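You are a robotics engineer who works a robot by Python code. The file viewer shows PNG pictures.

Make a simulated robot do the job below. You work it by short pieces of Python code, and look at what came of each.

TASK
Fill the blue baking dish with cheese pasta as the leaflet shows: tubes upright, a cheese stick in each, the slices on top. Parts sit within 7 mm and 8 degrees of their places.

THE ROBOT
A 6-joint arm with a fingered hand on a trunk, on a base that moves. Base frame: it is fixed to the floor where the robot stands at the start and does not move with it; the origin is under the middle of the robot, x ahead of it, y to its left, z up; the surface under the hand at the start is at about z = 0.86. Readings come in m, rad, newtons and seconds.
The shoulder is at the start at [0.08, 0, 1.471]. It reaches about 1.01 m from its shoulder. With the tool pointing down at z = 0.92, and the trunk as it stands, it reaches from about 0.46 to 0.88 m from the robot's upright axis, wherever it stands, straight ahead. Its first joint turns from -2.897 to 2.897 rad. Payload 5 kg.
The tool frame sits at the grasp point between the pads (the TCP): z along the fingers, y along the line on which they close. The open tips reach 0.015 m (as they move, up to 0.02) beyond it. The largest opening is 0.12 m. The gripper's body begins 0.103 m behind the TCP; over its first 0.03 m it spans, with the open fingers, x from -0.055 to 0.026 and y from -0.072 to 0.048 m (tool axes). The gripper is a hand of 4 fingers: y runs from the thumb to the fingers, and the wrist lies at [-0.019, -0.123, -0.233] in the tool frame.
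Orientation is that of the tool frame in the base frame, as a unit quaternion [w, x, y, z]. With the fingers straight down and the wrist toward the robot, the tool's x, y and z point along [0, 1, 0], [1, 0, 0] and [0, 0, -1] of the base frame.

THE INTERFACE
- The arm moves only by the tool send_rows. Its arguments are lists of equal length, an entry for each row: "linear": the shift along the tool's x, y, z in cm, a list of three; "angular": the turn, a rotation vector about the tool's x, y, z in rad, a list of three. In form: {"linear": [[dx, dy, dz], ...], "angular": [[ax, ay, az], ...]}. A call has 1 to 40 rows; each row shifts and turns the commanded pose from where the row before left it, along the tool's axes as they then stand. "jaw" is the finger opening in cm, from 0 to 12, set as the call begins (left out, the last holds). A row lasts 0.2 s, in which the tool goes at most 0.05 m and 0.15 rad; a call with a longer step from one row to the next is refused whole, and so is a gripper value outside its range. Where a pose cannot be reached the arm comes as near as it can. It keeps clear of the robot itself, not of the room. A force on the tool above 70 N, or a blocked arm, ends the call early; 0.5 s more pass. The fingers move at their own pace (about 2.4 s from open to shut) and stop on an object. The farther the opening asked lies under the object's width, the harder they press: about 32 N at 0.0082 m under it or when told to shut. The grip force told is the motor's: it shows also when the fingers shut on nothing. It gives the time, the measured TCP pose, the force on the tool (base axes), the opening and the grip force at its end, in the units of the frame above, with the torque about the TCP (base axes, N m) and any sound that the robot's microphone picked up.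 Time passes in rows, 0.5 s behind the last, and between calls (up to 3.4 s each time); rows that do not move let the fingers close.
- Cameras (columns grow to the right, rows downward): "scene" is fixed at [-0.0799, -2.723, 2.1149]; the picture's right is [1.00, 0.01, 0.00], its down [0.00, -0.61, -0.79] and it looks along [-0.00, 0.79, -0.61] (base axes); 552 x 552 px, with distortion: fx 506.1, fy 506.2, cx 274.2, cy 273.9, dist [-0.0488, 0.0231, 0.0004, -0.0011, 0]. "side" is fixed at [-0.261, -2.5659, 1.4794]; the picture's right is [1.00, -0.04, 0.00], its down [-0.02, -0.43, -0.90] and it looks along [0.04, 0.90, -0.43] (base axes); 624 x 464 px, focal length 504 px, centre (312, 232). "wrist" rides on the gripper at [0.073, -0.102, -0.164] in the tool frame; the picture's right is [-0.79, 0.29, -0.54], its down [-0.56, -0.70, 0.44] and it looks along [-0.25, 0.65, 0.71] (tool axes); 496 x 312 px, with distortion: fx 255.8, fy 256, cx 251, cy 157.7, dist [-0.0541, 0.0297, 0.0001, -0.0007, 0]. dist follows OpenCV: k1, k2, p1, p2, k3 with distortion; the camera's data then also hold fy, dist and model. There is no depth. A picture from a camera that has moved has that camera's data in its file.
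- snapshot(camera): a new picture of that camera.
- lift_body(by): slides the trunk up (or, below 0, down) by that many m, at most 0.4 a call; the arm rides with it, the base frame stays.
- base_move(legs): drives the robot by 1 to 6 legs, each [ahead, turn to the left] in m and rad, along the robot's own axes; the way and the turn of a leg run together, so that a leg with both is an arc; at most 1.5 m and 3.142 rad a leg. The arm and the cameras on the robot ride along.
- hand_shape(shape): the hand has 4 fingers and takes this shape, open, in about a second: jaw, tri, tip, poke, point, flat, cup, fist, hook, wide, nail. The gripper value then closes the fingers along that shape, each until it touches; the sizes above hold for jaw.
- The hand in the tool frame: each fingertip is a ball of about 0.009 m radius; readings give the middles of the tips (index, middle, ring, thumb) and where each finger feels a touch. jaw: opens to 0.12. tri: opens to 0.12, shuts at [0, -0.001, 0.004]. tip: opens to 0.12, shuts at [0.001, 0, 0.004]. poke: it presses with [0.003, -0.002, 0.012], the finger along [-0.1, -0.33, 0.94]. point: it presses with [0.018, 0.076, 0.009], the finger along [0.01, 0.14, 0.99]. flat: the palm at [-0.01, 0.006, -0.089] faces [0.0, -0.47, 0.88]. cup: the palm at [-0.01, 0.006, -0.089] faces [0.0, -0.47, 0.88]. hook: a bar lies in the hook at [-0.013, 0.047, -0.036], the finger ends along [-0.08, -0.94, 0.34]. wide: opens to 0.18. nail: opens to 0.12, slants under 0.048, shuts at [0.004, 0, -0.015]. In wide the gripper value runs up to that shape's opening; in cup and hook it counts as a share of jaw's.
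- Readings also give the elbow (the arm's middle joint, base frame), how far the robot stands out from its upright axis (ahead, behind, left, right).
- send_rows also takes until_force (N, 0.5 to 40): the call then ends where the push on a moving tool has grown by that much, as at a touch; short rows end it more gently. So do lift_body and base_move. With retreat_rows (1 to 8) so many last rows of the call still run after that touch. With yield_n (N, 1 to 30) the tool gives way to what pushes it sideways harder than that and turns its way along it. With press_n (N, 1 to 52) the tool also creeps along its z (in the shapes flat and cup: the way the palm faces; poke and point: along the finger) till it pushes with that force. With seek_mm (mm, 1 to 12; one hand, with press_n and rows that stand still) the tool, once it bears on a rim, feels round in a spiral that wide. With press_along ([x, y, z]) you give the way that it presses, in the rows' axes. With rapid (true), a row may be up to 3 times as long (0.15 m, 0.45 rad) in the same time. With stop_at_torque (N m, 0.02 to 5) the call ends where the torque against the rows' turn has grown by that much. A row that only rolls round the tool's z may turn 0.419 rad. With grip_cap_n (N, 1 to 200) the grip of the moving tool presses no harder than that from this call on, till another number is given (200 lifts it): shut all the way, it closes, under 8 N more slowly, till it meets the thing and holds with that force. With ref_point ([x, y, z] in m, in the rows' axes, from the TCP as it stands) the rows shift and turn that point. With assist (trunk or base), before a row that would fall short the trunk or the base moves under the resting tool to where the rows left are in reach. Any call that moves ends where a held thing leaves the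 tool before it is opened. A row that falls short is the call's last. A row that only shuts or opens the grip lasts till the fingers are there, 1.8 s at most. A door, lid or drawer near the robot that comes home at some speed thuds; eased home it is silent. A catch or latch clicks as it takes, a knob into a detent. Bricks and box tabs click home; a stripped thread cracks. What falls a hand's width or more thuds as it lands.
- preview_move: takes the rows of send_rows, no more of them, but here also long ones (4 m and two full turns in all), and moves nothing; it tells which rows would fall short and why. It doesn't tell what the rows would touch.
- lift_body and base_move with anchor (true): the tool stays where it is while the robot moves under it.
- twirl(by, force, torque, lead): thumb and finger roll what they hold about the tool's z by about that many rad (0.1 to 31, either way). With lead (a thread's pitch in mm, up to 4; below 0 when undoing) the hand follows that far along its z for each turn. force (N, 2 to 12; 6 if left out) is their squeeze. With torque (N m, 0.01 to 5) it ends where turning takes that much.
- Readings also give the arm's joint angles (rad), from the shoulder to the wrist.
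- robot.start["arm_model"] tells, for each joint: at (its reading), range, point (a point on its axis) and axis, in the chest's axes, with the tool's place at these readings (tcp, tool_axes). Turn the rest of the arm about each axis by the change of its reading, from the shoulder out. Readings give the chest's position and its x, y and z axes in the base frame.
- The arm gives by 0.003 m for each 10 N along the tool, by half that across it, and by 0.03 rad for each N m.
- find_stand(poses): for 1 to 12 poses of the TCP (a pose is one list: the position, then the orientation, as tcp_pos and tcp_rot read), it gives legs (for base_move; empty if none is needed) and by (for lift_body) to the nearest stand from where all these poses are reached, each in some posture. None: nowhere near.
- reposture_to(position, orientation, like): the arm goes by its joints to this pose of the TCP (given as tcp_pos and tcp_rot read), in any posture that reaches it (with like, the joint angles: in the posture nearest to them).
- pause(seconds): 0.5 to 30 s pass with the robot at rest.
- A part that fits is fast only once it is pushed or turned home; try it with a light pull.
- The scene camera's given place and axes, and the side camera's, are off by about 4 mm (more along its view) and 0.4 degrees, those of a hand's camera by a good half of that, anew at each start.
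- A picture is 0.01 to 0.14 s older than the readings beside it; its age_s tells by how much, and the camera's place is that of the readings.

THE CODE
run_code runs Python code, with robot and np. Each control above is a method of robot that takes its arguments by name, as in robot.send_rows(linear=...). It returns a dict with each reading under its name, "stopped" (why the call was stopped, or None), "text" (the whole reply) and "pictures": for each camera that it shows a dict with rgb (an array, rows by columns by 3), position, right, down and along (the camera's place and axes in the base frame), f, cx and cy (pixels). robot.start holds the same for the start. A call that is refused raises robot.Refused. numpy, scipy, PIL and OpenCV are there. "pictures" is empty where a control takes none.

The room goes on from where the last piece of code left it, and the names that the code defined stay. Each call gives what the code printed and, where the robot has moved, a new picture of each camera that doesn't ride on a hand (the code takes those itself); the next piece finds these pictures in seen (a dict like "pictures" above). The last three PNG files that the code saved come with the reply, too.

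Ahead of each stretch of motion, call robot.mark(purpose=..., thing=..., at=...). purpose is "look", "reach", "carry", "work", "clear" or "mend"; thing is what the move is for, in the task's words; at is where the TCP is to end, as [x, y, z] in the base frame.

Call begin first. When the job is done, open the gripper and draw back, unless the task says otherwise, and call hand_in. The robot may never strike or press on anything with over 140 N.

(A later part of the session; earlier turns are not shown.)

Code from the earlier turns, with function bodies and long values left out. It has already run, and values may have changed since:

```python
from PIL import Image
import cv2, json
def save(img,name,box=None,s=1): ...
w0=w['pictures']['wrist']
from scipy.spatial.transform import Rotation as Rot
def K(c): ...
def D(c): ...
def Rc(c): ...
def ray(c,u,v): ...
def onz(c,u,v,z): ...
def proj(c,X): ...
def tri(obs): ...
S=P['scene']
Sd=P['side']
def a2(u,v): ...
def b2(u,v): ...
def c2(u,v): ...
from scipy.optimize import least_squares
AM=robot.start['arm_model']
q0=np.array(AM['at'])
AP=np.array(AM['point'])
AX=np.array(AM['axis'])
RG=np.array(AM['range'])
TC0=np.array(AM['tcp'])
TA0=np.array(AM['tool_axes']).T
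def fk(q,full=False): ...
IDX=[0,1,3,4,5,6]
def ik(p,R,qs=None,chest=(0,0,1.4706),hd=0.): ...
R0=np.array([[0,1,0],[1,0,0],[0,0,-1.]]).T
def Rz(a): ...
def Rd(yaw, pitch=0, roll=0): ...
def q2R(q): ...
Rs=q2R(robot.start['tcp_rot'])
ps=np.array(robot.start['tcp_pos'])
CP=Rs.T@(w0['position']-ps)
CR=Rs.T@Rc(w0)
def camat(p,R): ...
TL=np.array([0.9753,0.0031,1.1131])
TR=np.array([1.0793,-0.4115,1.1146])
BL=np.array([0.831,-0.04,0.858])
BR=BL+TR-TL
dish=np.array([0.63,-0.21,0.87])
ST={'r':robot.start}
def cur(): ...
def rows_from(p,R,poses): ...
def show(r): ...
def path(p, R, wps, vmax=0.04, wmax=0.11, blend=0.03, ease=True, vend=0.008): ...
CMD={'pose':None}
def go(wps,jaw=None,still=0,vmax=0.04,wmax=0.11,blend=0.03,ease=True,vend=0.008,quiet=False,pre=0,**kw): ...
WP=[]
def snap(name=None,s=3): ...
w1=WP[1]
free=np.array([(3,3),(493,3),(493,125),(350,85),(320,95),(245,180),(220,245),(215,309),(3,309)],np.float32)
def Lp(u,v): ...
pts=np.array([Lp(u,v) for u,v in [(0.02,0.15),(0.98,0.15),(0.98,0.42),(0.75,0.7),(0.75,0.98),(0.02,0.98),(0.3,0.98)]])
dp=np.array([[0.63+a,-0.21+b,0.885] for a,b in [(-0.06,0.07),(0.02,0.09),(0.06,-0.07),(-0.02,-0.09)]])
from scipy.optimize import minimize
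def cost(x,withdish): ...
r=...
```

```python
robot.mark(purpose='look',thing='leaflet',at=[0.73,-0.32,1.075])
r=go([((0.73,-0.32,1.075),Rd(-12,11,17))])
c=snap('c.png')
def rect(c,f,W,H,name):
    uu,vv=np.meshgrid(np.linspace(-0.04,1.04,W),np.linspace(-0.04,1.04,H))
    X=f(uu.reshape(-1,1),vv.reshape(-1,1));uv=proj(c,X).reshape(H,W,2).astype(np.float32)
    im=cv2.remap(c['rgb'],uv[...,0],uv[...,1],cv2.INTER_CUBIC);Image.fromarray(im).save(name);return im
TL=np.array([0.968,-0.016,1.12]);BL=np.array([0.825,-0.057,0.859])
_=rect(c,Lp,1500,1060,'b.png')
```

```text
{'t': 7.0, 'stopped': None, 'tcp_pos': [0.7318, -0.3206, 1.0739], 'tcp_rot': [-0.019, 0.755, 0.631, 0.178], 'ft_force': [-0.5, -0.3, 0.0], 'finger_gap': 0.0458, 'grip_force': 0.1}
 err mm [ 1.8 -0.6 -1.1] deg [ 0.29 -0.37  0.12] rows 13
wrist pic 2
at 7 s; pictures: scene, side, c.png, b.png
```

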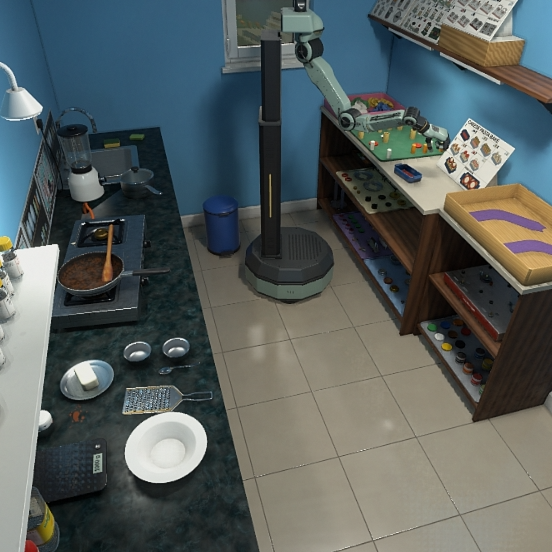

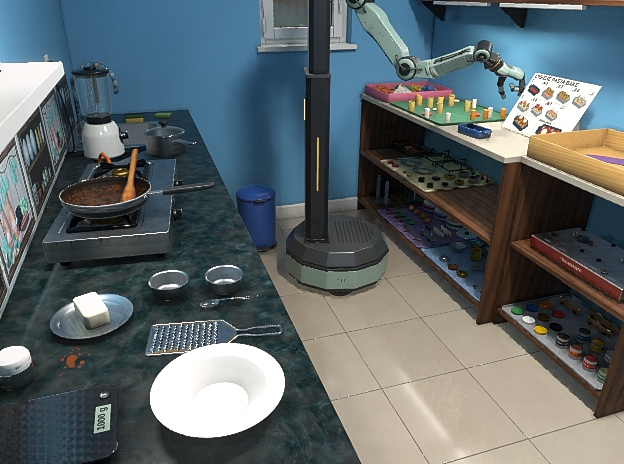

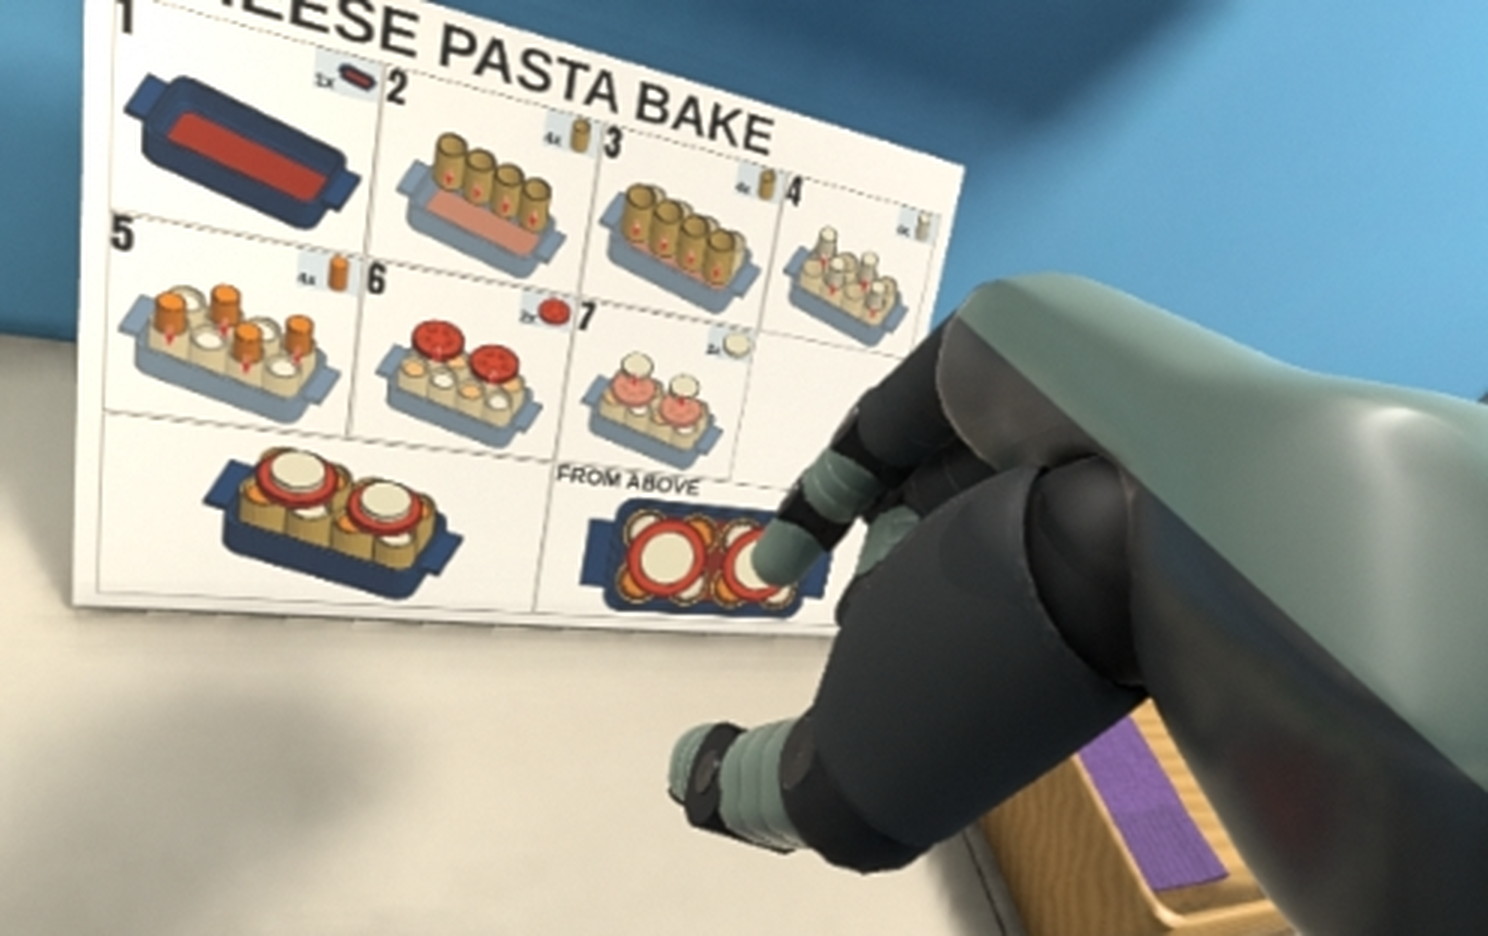

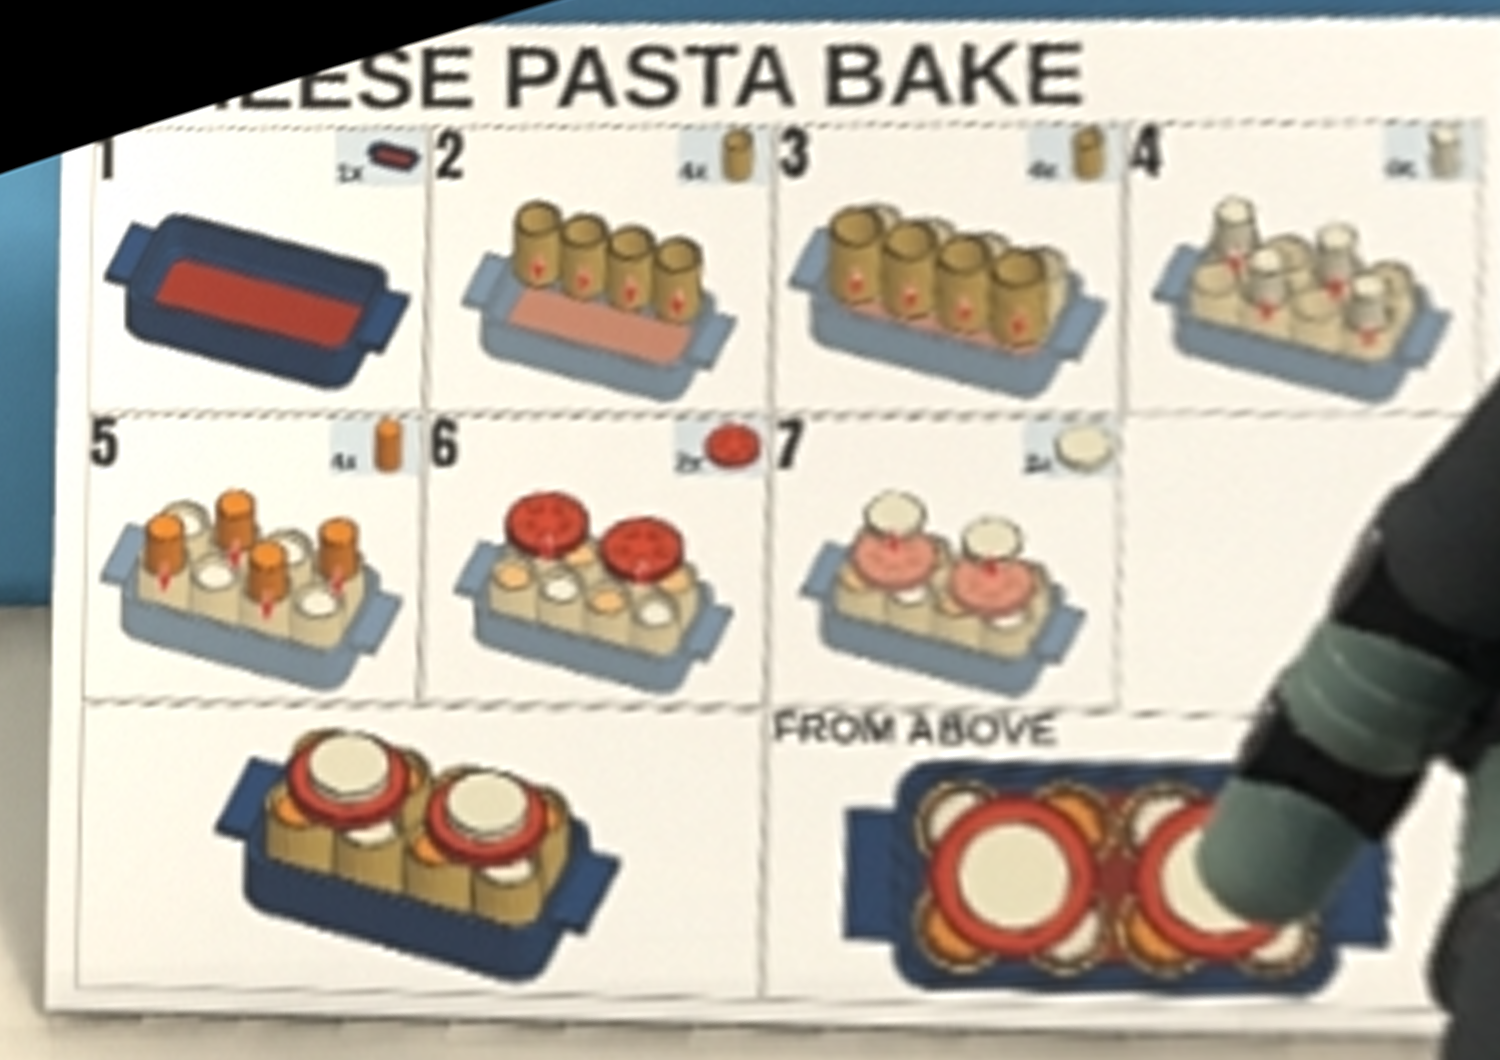

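```python
w2=WP[2]
cs=[onz(w2,*c2(72,605),0.858)]
print(cs)
tubes_top={'A':(330,420),'B':(413,515),'C':(344,610),'D':(326,778),'E':(104,832),'F':(665,582)}
for k,v in tubes_top.items(): print(k,[onz(w0,*c2(*v),z) for z in(0.905,0.91)])
print('F',tri([(w0,*c2(665,582)),(w1,*c2(108,249))]))
print('Wtop',tri([(w0,*c2(603,457)),(w1,*c2(71,115))]))
print('tomato',tri([(w0,*c2(772,691)),(w1,*c2(318,432))]))
for n,v in dict(W2=(461,375),O1=(539,341),O2=(495,458),O3=(441,550),W3=(396,905)).items(): print(n,onz(w1,*c2(*v),0.905))
for n,pa,pb in [('G',(381,316),(450,268)),('H',(256,297),(309,257)),('W4',(313,360),(386,295)),('W3',(397,400),(490,317)),('E',(305,250),(344,228)),('D',(351,265),(402,240))]:
    print(n,tri([(S,*a2(*pa)),(Sd,*b2(*pb))]),onz(S,*a2(*pa),0.908))
print('O4',onz(S,*a2(300,235),0.905))
_=rect(w2,lambda u,v:Lp(0.5+0.5*u,0.68+0.34*v),1500,int(1500*0.34*0.3/(0.5*0.42)),'b.png')
```

```text
[array([ 0.8278, -0.0512,  0.858 ])]
A [array([0.7504, 0.5497, 0.905 ]), array([0.7476, 0.5486, 0.91  ])]
B [array([0.7266, 0.479 , 0.905 ]), array([0.7241, 0.4787, 0.91  ])]
C [array([0.6585, 0.4772, 0.905 ]), array([0.6568, 0.4768, 0.91  ])]
D [array([0.5838, 0.4359, 0.905 ]), array([0.5829, 0.436 , 0.91  ])]
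E [array([0.5295, 0.499 , 0.905 ]), array([0.5292, 0.4984, 0.91  ])]
F [array([0.7818, 0.3207, 0.905 ]), array([0.7787, 0.3222, 0.91  ])]
F (array([0.7711, 0.3253, 0.9205]), [array([-0.3,  0.4]), array([ 0.5, -0.5])])
Wtop (array([0.8356, 0.4017, 0.9131]), [array([ 0.2, -0.2]), array([-0.2,  0.3])])
tomato (array([0.773 , 0.1993, 0.8708]), [array([-0.,  0.]), array([ 0., -0.])])
W2 [0.844  0.1537 0.905 ]
O1 [0.9097 0.129  0.905 ]
O2 [0.8038 0.1053 0.905 ]
O3 [0.7304 0.0994 0.905 ]
W3 [0.5685 0.0255 0.905 ]
G (array([0.588 , 0.2704, 0.9109]), [array([-0.6, -0.3]), array([0.7, 0.3])]) [0.5926 0.2726 0.908 ]
H (array([0.4388, 0.319 , 0.9149]), [array([-0.7, -0.3]), array([0.7, 0.3])]) [0.4455 0.3312 0.908 ]
W4 (array([0.4833, 0.1394, 0.9085]), [array([-0.8, -0.4]), array([0.9, 0.4])]) [0.4876 0.1349 0.908 ]
W3 (array([0.5637, 0.0256, 0.9087]), [array([-0.8, -0.4]), array([0.9, 0.4])]) [0.5679 0.0213 0.908 ]
E (array([0.5211, 0.4826, 0.9157]), [array([-1.2, -0.5]), array([1.2, 0.5])]) [0.5312 0.4942 0.908 ]
D (array([0.5788, 0.4443, 0.9094]), [array([-0.7, -0.3]), array([0.7, 0.3])]) [0.5831 0.4424 0.908 ]
O4 [0.5341 0.5566 0.905 ]
at 7 s; pictures: b.png
```

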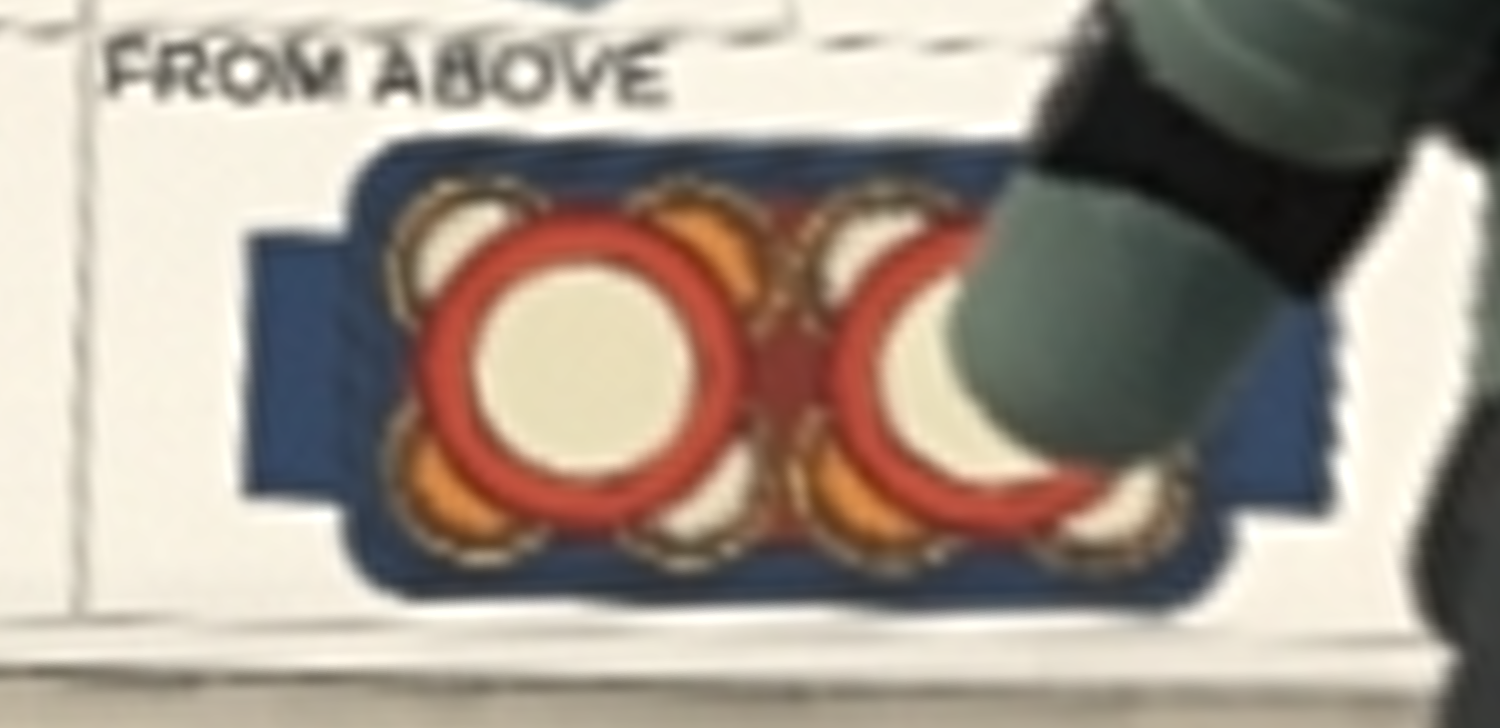

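```python
OB=dict(A=(0.742,0.546,.912),B=(0.719,0.478,.912),C=(0.653,0.476,.912),D=(0.581,0.436,.912),E=(0.529,0.497,.912),F=(0.771,0.325,.912),G=(0.588,0.27,.912),H=(0.439,0.319,.912),
W1=(0.836,0.402,.908),W2=(0.838,0.153,.908),W3=(0.567,0.027,.908),W4=(0.483,0.139,.908),O1=(0.902,0.128,.908),O2=(0.798,0.105,.908),O3=(0.726,0.099,.908),O4=(0.534,0.557,.908),
T1=(0.773,0.199,.868),T2=(0.5,0.19,.868),M1=(0.795,0.607,.868),M2=(0.585,0.337,.868),dish=(0.63,-0.21,.912))
print('T2',tri([(S,*a2(320,368)),(Sd,*b2(386,320))]),'bin',onz(S,224,252,0),onz(S,238,240,0),'wall',onz(S,250,217,0),onz(S,315,208,0),'shelf feet',onz(S,318,210,0),onz(S,402,335,0))
for dz in(0.05,0,-0.05,-0.1,-0.15):
  for z in(0.868,0.91,0.99):
    ok=[]
    for r_ in np.arange(0.26,0.9,0.02):
        q,e=ik((0.08+r_,0,z),R0,[0,0.4,0,1.5,0,-1.3,0],chest=(0,0,1.4706+dz))
        if e<1e-4: ok.append((r_,q,fk(q,True)[2][3]+[0,0,1.4706+dz]))
    print(dz,z,'r',round(ok[0][0],2),round(ok[-1][0],2),'near q',ok[0][1][[1,3,5]],'elbows',[(round(o[0],2),round(o[2][0]-0.08,2),round(o[2][2],2)) for o in ok[::5]].__repr__().replace('np.float64',''))
def pose(p,R):
    q=Rot.from_matrix(R).as_quat();return list(map(float,p))+[q[3],q[0],q[1],q[2]]
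ps_=[pose(OB[k],Rd(np.degrees(np.arctan2(OB[k][1]-0.1,OB[k][0]-0.13)))) for k in('A','W1','O1','M1','H','W4','T2','W3','dish')]
print(robot.find_stand(poses=ps_)['text'])
```

```text
T2 (array([0.5094, 0.2232, 0.863 ]), [array([-0.9, -0.4]), array([0.9, 0.4])]) bin [-0.4613  0.2765  0.    ] [-0.3695  0.433   0.    ] wall [-0.294   0.7641  0.    ] [0.2355 0.91   0.    ] shelf feet [0.2582 0.8779 0.    ] [ 0.6667 -0.5707  0.    ]
0.05 0.868 r 0.26 0.74 near q [-0.6001  2.1024 -0.8643] elbows [((0.26), (-0.2), (1.16)), ((0.36), (-0.1), (1.13)), ((0.46), (-0.0), (1.11)), ((0.56), (0.1), (1.12)), ((0.66), (0.2), (1.16))]
0.05 0.91 r 0.26 0.76 near q [-0.6138  2.2318 -0.9794] elbows [((0.26), (-0.2), (1.17)), ((0.36), (-0.1), (1.13)), ((0.46), (-0.0), (1.11)), ((0.56), (0.1), (1.12)), ((0.66), (0.2), (1.16)), ((0.76), (0.32), (1.26))]
0.05 0.99 r 0.26 0.8 near q [-0.601   2.4613 -1.2206] elbows [((0.26), (-0.2), (1.16)), ((0.36), (-0.09), (1.12)), ((0.46), (0.01), (1.11)), ((0.56), (0.11), (1.13)), ((0.66), (0.2), (1.16)), ((0.76), (0.3), (1.24))]
0 0.868 r 0.26 0.76 near q [-0.615   2.2557 -1.002 ] elbows [((0.26), (-0.2), (1.12)), ((0.36), (-0.1), (1.07)), ((0.46), (-0.0), (1.06)), ((0.56), (0.1), (1.07)), ((0.66), (0.2), (1.11)), ((0.76), (0.31), (1.21))]
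0 0.91 r 0.26 0.78 near q [-0.6128  2.3777 -1.1256] elbows [((0.26), (-0.2), (1.12)), ((0.36), (-0.1), (1.07)), ((0.46), (0.01), (1.06)), ((0.56), (0.1), (1.07)), ((0.66), (0.2), (1.11)), ((0.76), (0.3), (1.19))]
0 0.99 r 0.28 0.82 near q [-0.4924  2.5643 -1.4302] elbows [((0.28), (-0.16), (1.09)), ((0.38), (-0.05), (1.06)), ((0.48), (0.05), (1.07)), ((0.58), (0.14), (1.09)), ((0.68), (0.23), (1.13)), ((0.78), (0.32), (1.21))]
-0.05 0.868 r 0.26 0.8 near q [-0.6105  2.4002 -1.1503] elbows [((0.26), (-0.2), (1.06)), ((0.36), (-0.09), (1.02)), ((0.46), (0.01), (1.01)), ((0.56), (0.1), (1.03)), ((0.66), (0.2), (1.06)), ((0.76), (0.3), (1.14))]
-0.05 0.91 r 0.26 0.82 near q [-0.5876  2.5156 -1.288 ] elbows [((0.26), (-0.19), (1.06)), ((0.36), (-0.08), (1.02)), ((0.46), (0.02), (1.01)), ((0.56), (0.12), (1.03)), ((0.66), (0.2), (1.07)), ((0.76), (0.3), (1.14))]
-0.05 0.99 r 0.34 0.84 near q [-0.2267  2.5634 -1.6927] elbows [((0.34), (-0.05), (1.02)), ((0.44), (0.05), (1.01)), ((0.54), (0.13), (1.03)), ((0.64), (0.21), (1.07)), ((0.74), (0.29), (1.13)), ((0.84), (0.38), (1.26))]
-0.1 0.868 r 0.26 0.82 near q [-0.5808  2.5369 -1.3161] elbows [((0.26), (-0.19), (1.01)), ((0.36), (-0.08), (0.97)), ((0.46), (0.02), (0.96)), ((0.56), (0.12), (0.98)), ((0.66), (0.21), (1.02)), ((0.76), (0.3), (1.09))]
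-0.1 0.91 r 0.32 0.82 near q [-0.3401  2.541  -1.5575] elbows [((0.32), (-0.1), (0.97)), ((0.42), (0.01), (0.96)), ((0.52), (0.1), (0.97)), ((0.62), (0.18), (1.01)), ((0.72), (0.27), (1.06)), ((0.82), (0.36), (1.17))]
-0.1 0.99 r 0.38 0.84 near q [-0.0084  2.5548 -1.9017] elbows [((0.38), (0.04), (0.96)), ((0.48), (0.12), (0.98)), ((0.58), (0.19), (1.01)), ((0.68), (0.26), (1.05)), ((0.78), (0.33), (1.13))]
-0.15 0.868 r 0.32 0.84 near q [-0.3263  2.5589 -1.5892] elbows [((0.32), (-0.09), (0.92)), ((0.42), (0.01), (0.91)), ((0.52), (0.1), (0.93)), ((0.62), (0.19), (0.96)), ((0.72), (0.27), (1.01)), ((0.82), (0.36), (1.12))]
-0.15 0.91 r 0.36 0.84 near q [-0.1299  2.5554 -1.7812] elbows [((0.36), (-0.01), (0.91)), ((0.46), (0.08), (0.92)), ((0.56), (0.16), (0.94)), ((0.66), (0.23), (0.99)), ((0.76), (0.31), (1.05))]
-0.15 0.99 r 0.48 0.86 near q [ 0.306   2.3312 -1.992 ] elbows [((0.48), (0.16), (0.94)), ((0.58), (0.22), (0.98)), ((0.68), (0.28), (1.02)), ((0.78), (0.34), (1.09))]
legs: [[0.0, 1.326], [0.3092, 0.0], [0.0, -1.065]]
by: -0.1
at 7 s; pictures: scene, side
```

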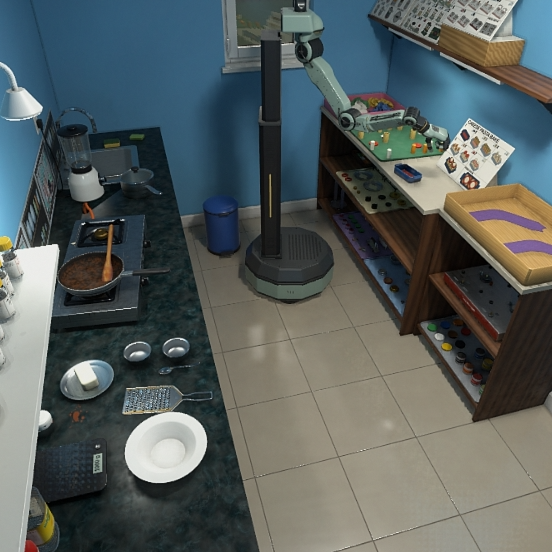

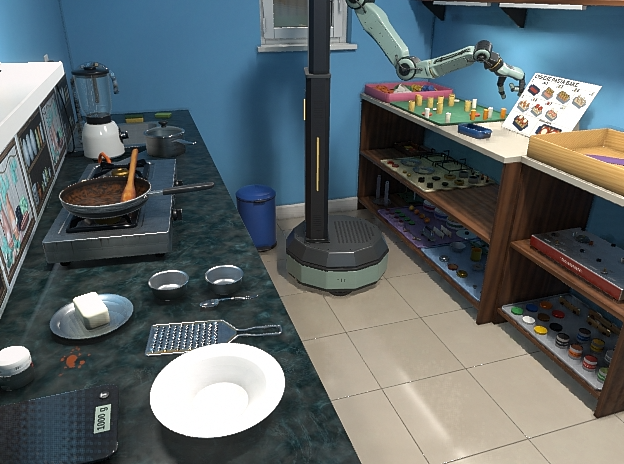

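```python
R=Rd(-25);p=np.array([0.625,-0.315,0.985]);c=camat(p,R)
dp=np.array([[0.63+a,-0.21+b,0.893] for a,b in [(-0.065,0.075),(0.02,0.095),(0.065,-0.075),(-0.02,-0.095)]])
print(c['position'],proj(c,dp),ik(p,R))
robot.mark(purpose='look',thing='blue baking dish',at=p.tolist())
r=go([(p,R)])
c=snap('c.png')
```

```text
[ 0.5636 -0.2053  1.1495] [[-99.6713 330.3506]
 [-60.0463 184.7174]
 [178.4527 171.765 ]
 [192.6785 251.0048]] (array([ 0.583 ,  0.3779,  0.    ,  1.6381,  0.0897, -1.3762, -0.1349]), np.float64(2.357470066014099e-08))
{'t': 9.0, 'stopped': None, 'tcp_pos': [0.6252, -0.3133, 0.9846], 'tcp_rot': [0.001, 0.843, 0.537, -0.002], 'ft_force': [0.1, 0.3, -0.2], 'finger_gap': 0.0458, 'grip_force': 0.0}
 err mm [ 0.2  1.7 -0.4] deg [-0.22  0.13 -0.  ] rows 8
wrist pic 3
at 9 s; pictures: scene, side, c.png
```

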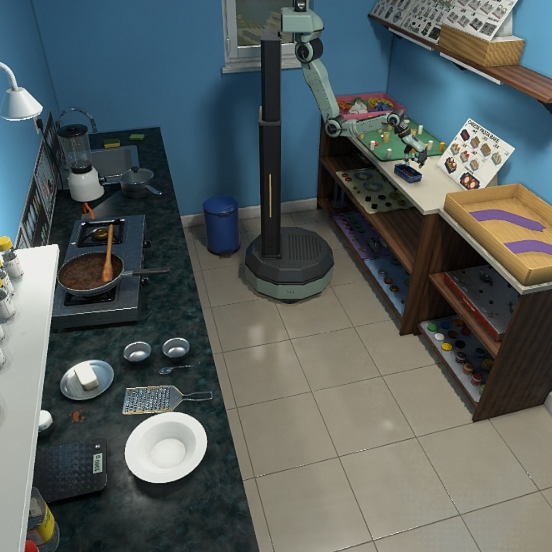

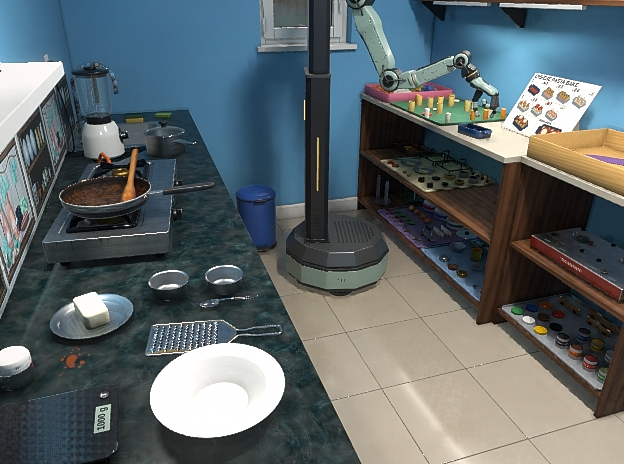

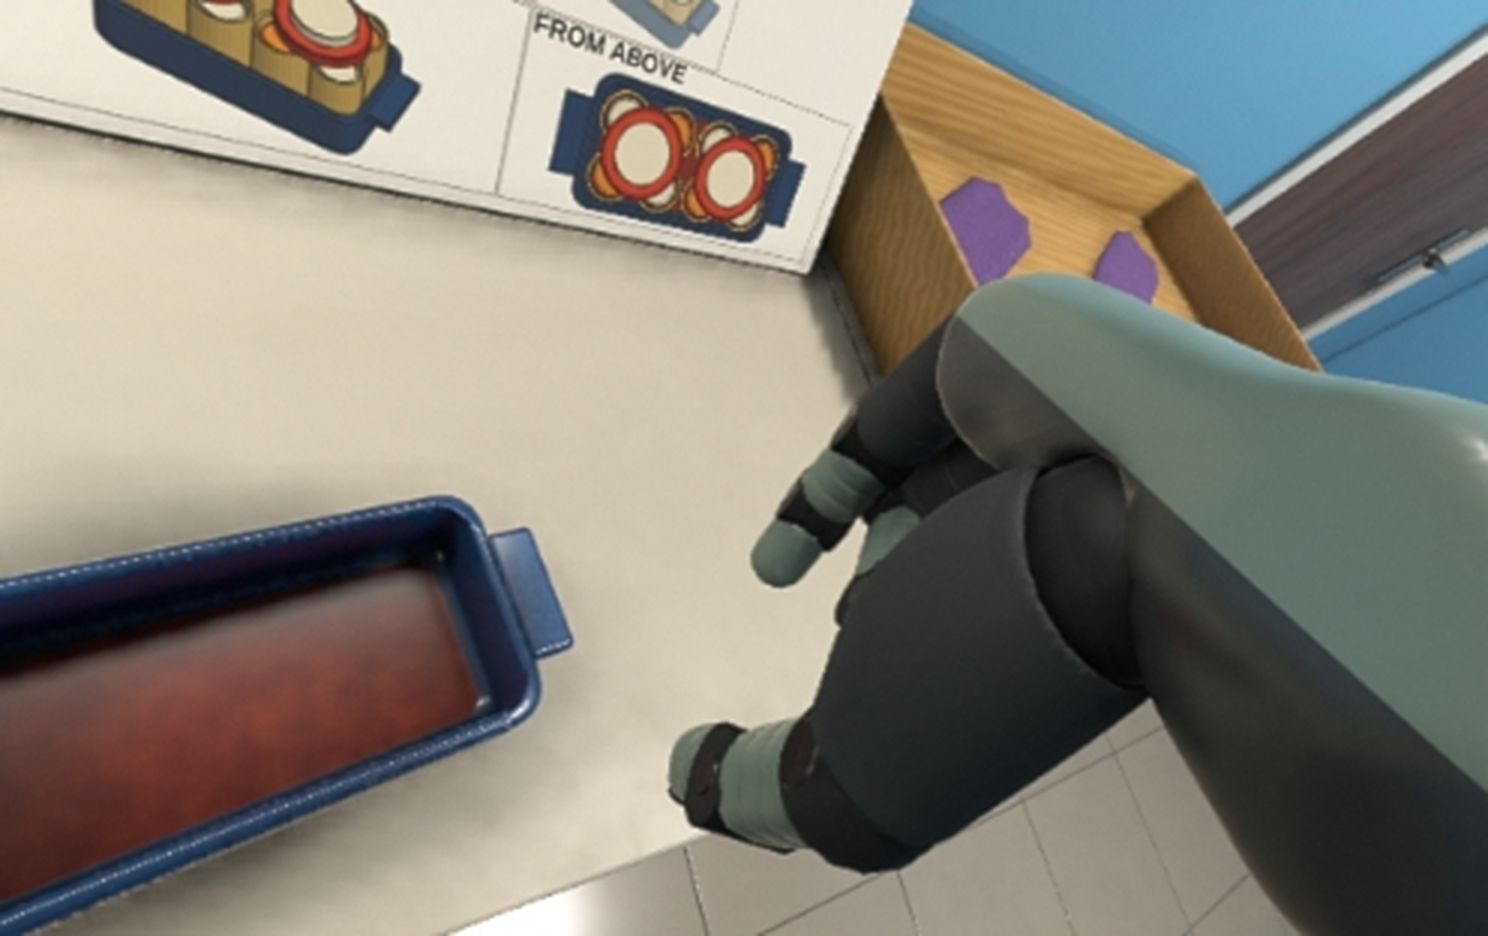

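```python
w3=WP[3]
def ortho(c,ctr,half,z,name=None,res=4000,ang=0,grid=0.01,marks=None):
    # top view: up = direction ang (deg), left = +y
    hx,hy=half if hasattr(half,'__len__') else (half,half)
    H=int(2*hx*res);W=int(2*hy*res)
    vv,uu=np.meshgrid(np.arange(H),np.arange(W),indexing='ij')
    a=(hx-(vv+.5)/res).ravel();b=(hy-(uu+.5)/res).ravel();Rr=Rz(ang)
    X=np.c_[a,b,np.zeros_like(a)]@Rr.T+[ctr[0],ctr[1],z]
    q=(X-c['position'])@Rc(c);x=q[:,0]/q[:,2];y=q[:,1]/q[:,2];k1,k2,p1,p2,k3=D(c);r2=x*x+y*y;f=1+k1*r2+k2*r2*r2
    u=c['cx']+c['f']*(x*f+2*p1*x*y+p2*(r2+2*x*x));v=c['cy']+c.get('fy',c['f'])*(y*f+p1*(r2+2*y*y)+2*p2*x*y)
    im=cv2.remap(c['rgb'],u.reshape(H,W).astype(np.float32),v.reshape(H,W).astype(np.float32),cv2.INTER_CUBIC)
    def px(P_):
        d=Rr.T@np.array([P_[0]-ctr[0],P_[1]-ctr[1],0]);return (hy-d[1])*res,(hx-d[0])*res
    if grid:
        for g in np.arange(-0.3,0.301,grid):
            for h in np.arange(-0.3,0.301,grid):
                cv2.circle(im,(int((hy-h)*res),int((hx-g)*res)),3 if abs(g)<1e-6 or abs(h)<1e-6 else 1,(0,255,255),-1)
    for m in (marks or []):
        a_,b_=px(m);cv2.circle(im,(int(a_*16),int(b_*16)),int(m[2]*res*16),(255,0,255),1,cv2.LINE_AA,4)
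    if name: Image.fromarray(im).save(name)
    return im
i1=ortho(w3,(0.63,-0.21),(0.07,0.12),0.895,ang=15);i2=ortho(w1,(0.63,-0.21),(0.07,0.12),0.895,ang=15)
Image.fromarray(np.vstack([i1,i2])).save('a.png')
BRw=tri([(w3,*c2(809,274)),(w3,*c2(809,274))]) if False else onz(w3,*c2(809,274),0.86);print(BRw)
ims=[ortho(w0,OB[k],0.035,0.918) for k in 'ABCD']+[ortho(w0,OB['E'],0.035,0.918),ortho(w0,OB['F'],0.035,0.918),ortho(w1,OB['F'],0.035,0.918),ortho(w1,OB['W3'],0.035,0.912)]+[ortho(w1,OB['T1'],0.035,0.87),ortho(w0,OB['M2'],0.035,0.87),ortho(w1,OB['O3'],0.035,0.912),ortho(w1,OB['O2'],0.035,0.912)]
Image.fromarray(np.vstack([np.hstack(ims[i*4:i*4+4]) for i in range(3)])).save('b.png')
TR=TL+BRw-BL
_=rect(w3,lambda u,v:Lp(0.5+0.5*u,0.68+0.34*v),1500,int(1500*0.34*0.3/(0.5*0.42)),'c.png')
```

```text
[ 0.9317 -0.4677  0.86  ]
at 9 s; pictures: a.png, b.png, c.png
```

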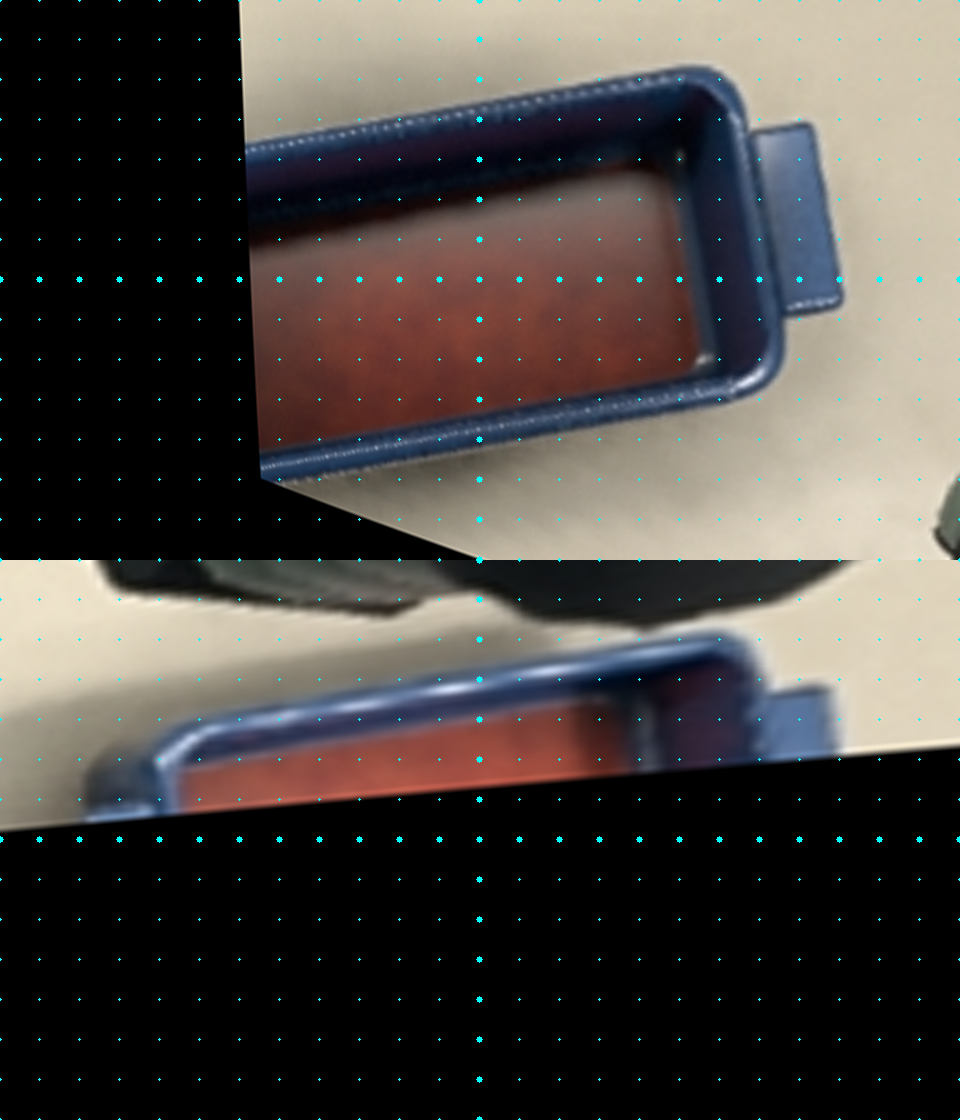

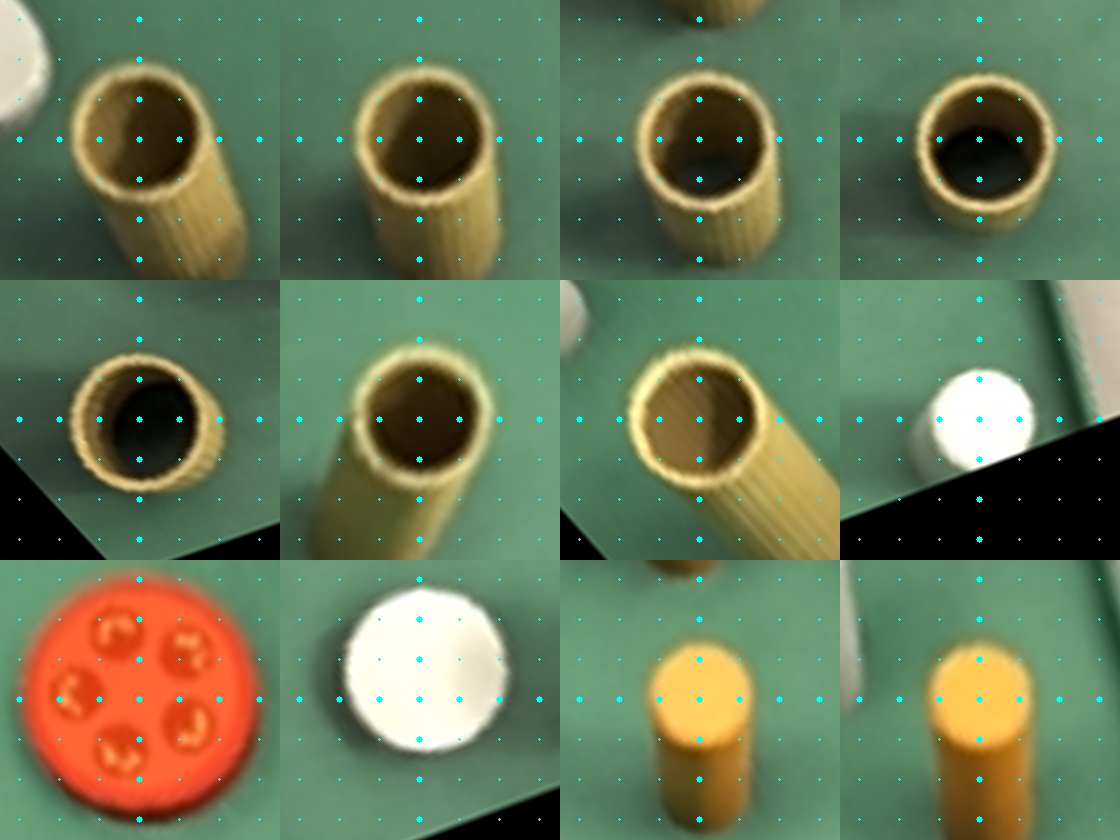

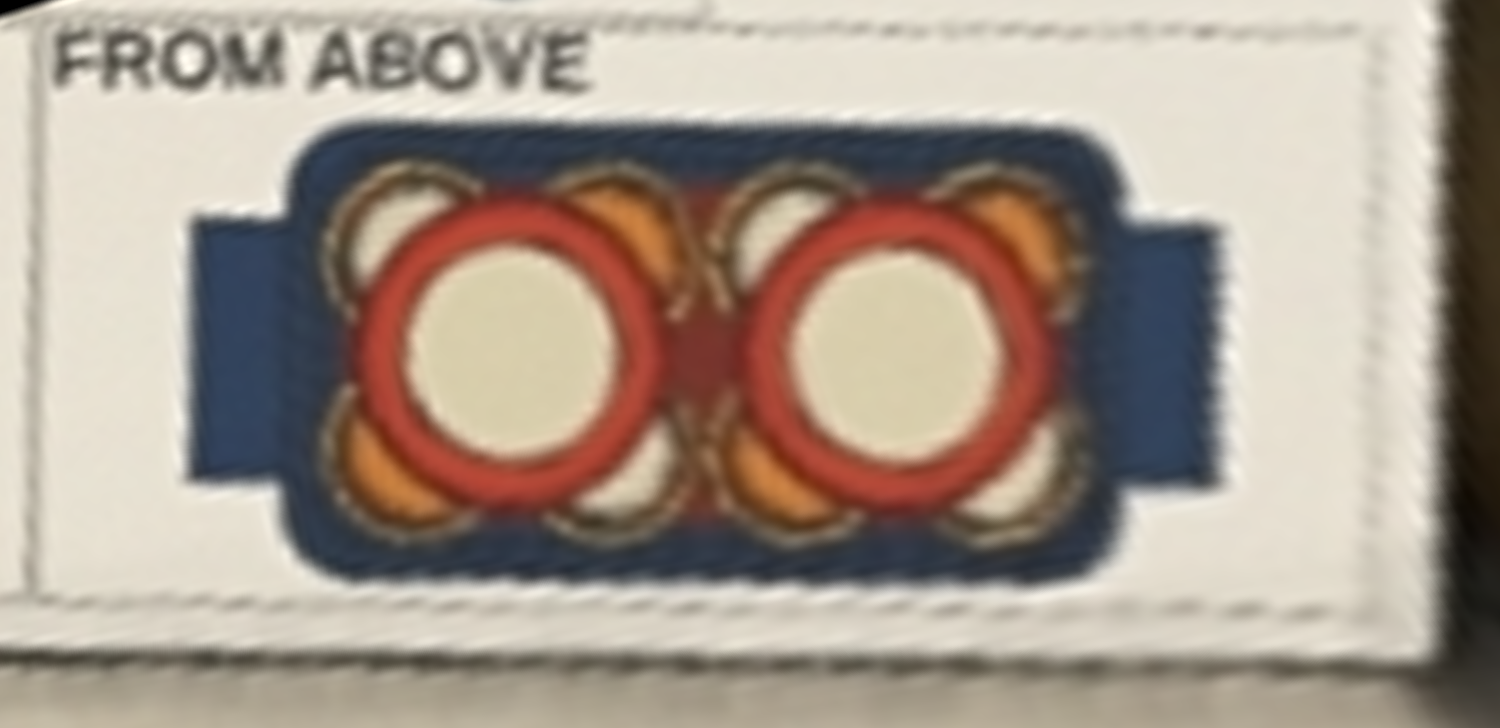

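```python
ct=camat(np.zeros(3),np.eye(3));ct['rgb']=w3['rgb']
def onx(c,u,v,x):
    d=ray(c,u,v);o=c['position'];return o+d*(x-o[0])/d[0]
for n,uv in [('idx tip',(778,560)),('idx d2',(797,540)),('idx j',(812,515)),('idx m',(838,482)),('idx j2',(870,450)),('th tip',(700,765)),('th j',(722,778)),('th m',(760,785)),('th j2',(810,790))]:
    print(n,onx(ct,*c2(*uv),0.0),onx(ct,*c2(*uv),0.004))
ft=np.array(ST['r']['fingertips']);print(ft,proj(ct,ft)*3+1)
im=cv2.resize(w3['rgb'],None,fx=8,fy=8,interpolation=cv2.INTER_CUBIC)
for t in ft[[0,3]]:
    uv=proj(ct,t)[0]*8+3.5;cv2.circle(im,(int(uv[0]),int(uv[1])),int(8*256*0.009/np.linalg.norm(t-CP)),(255,0,255),1)
    pts_=proj(ct,[t,t+[0,0,-0.03]])*8+3.5;cv2.line(im,tuple(pts_[0].astype(int)),tuple(pts_[1].astype(int)),(255,255,0),1)
Image.fromarray(im[1000:2400,1600:2800]).save('a.png')
save(seen['side']['rgb'],'b.png',(440,40,520,145),10)
```

```text
idx tip [ 0.      0.0243 -0.0027] [ 0.004   0.0174 -0.0115]
idx d2 [ 0.      0.0279 -0.0104] [ 0.004   0.0208 -0.0188]
idx j [ 0.      0.0351 -0.0145] [ 0.004   0.0276 -0.0227]
idx m [ 0.      0.0425 -0.0237] [ 0.004   0.0346 -0.0314]
idx j2 [ 0.      0.0471 -0.0361] [ 0.004   0.039  -0.0431]
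th tip [ 0.     -0.0366  0.0008] [ 0.004  -0.0401 -0.0082]
th j [ 0.     -0.042  -0.0126] [ 0.004  -0.0452 -0.0209]
th m [ 0.     -0.0463 -0.03  ] [ 0.004  -0.0493 -0.0373]
th j2 [ 0.     -0.0501 -0.0482] [ 0.004  -0.0529 -0.0546]
[[ 0.      0.0317  0.0039]
 [-0.0117 -0.0044 -0.0557]
 [-0.0327 -0.0079 -0.0645]
 [-0.0002 -0.0333  0.0042]] [[ 772.0091  548.7344]
 [ 924.8485  602.9595]
 [1024.2805  654.1012]
 [ 698.2669  755.1057]]
at 9 s; pictures: a.png, b.png
```

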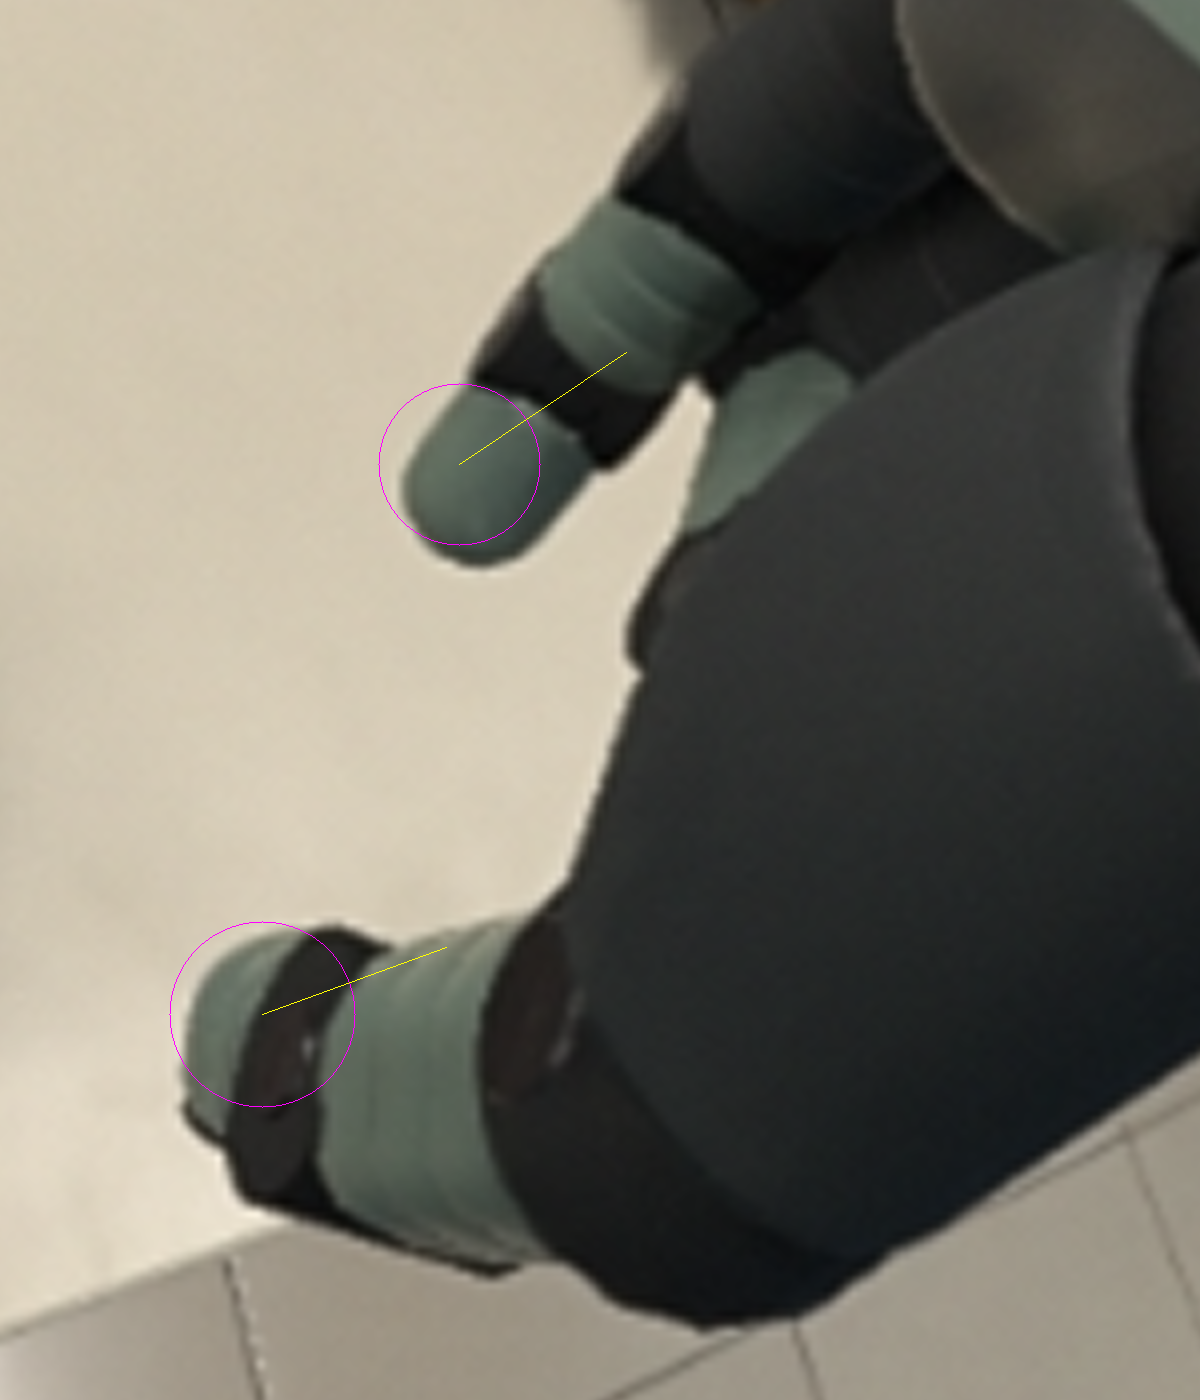

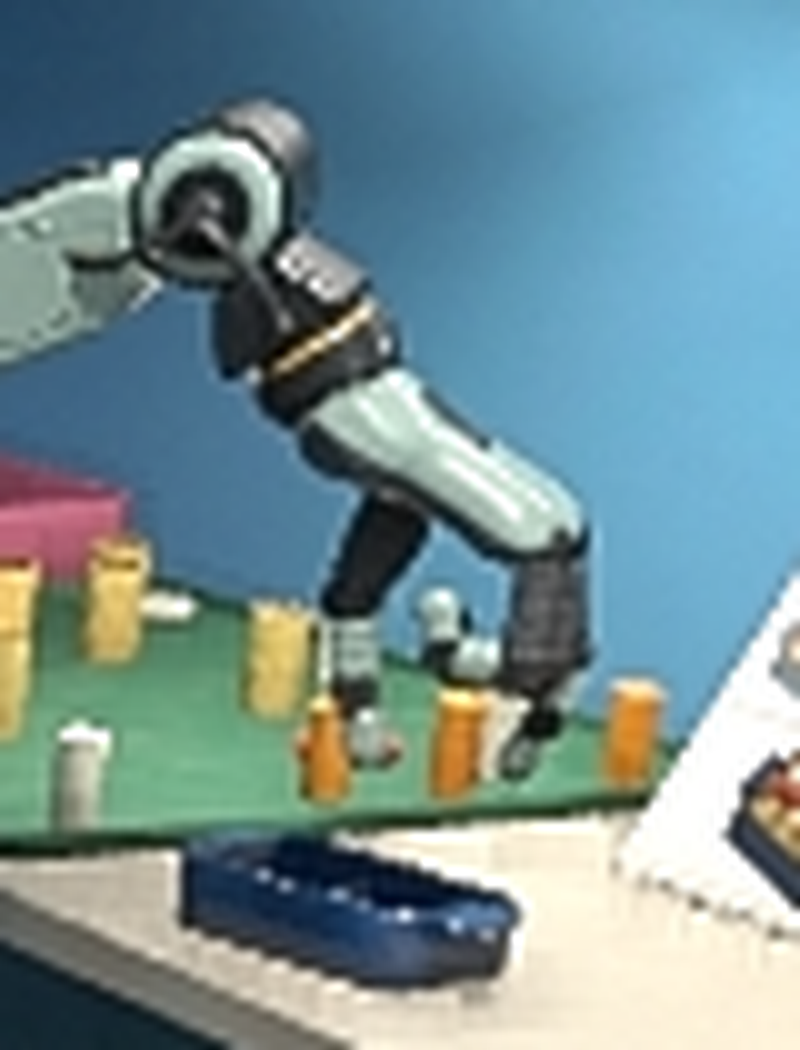

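```python
robot.mark(purpose='reach',thing='pasta tube',at=[0.753,0.229,0.985])
r=robot.base_move(legs=[[0.09,0.75]]);ST['r']=r;print(r['text'])
c=snap('c.png')
```

```text
t: 11.7
tcp_pos: [0.7568, 0.2137, 0.9851]
tcp_rot: [0.002, 0.596, 0.803, -0.001]
ft_force: [-0.1, -0.3, 0.1]
wrist_torque: [0.04, 0.0, -0.01]
finger_gap: 0.0458
grip_force: 0.0
shape: tip
fingertips: [[0.0, 0.0317, 0.0039], [-0.0117, -0.0044, -0.0557], [-0.0327, -0.0079, -0.0645], [-0.0002, -0.0333, 0.0042]]
joint angles: [0.579, 0.374, 0.0, 1.644, 0.084, -1.375, -0.134]
elbow: [0.3274, 0.1154, 1.1044]
trunk travel left (down, up): [-0.75, 0.09]
robot x, y, heading: [0.0849, 0.0312, 0.73]
stands out: [0.686, 0.296, 0.338, 0.381]
chest position: [0.0834, 0.0311, 1.4709]
chest axes: [[0.745, 0.667, 0.0003], [-0.667, 0.745, 0.0004], [0.0, -0.0005, 1.0]]
wrist pic 4
at 12 s; pictures: scene, side, c.png
```

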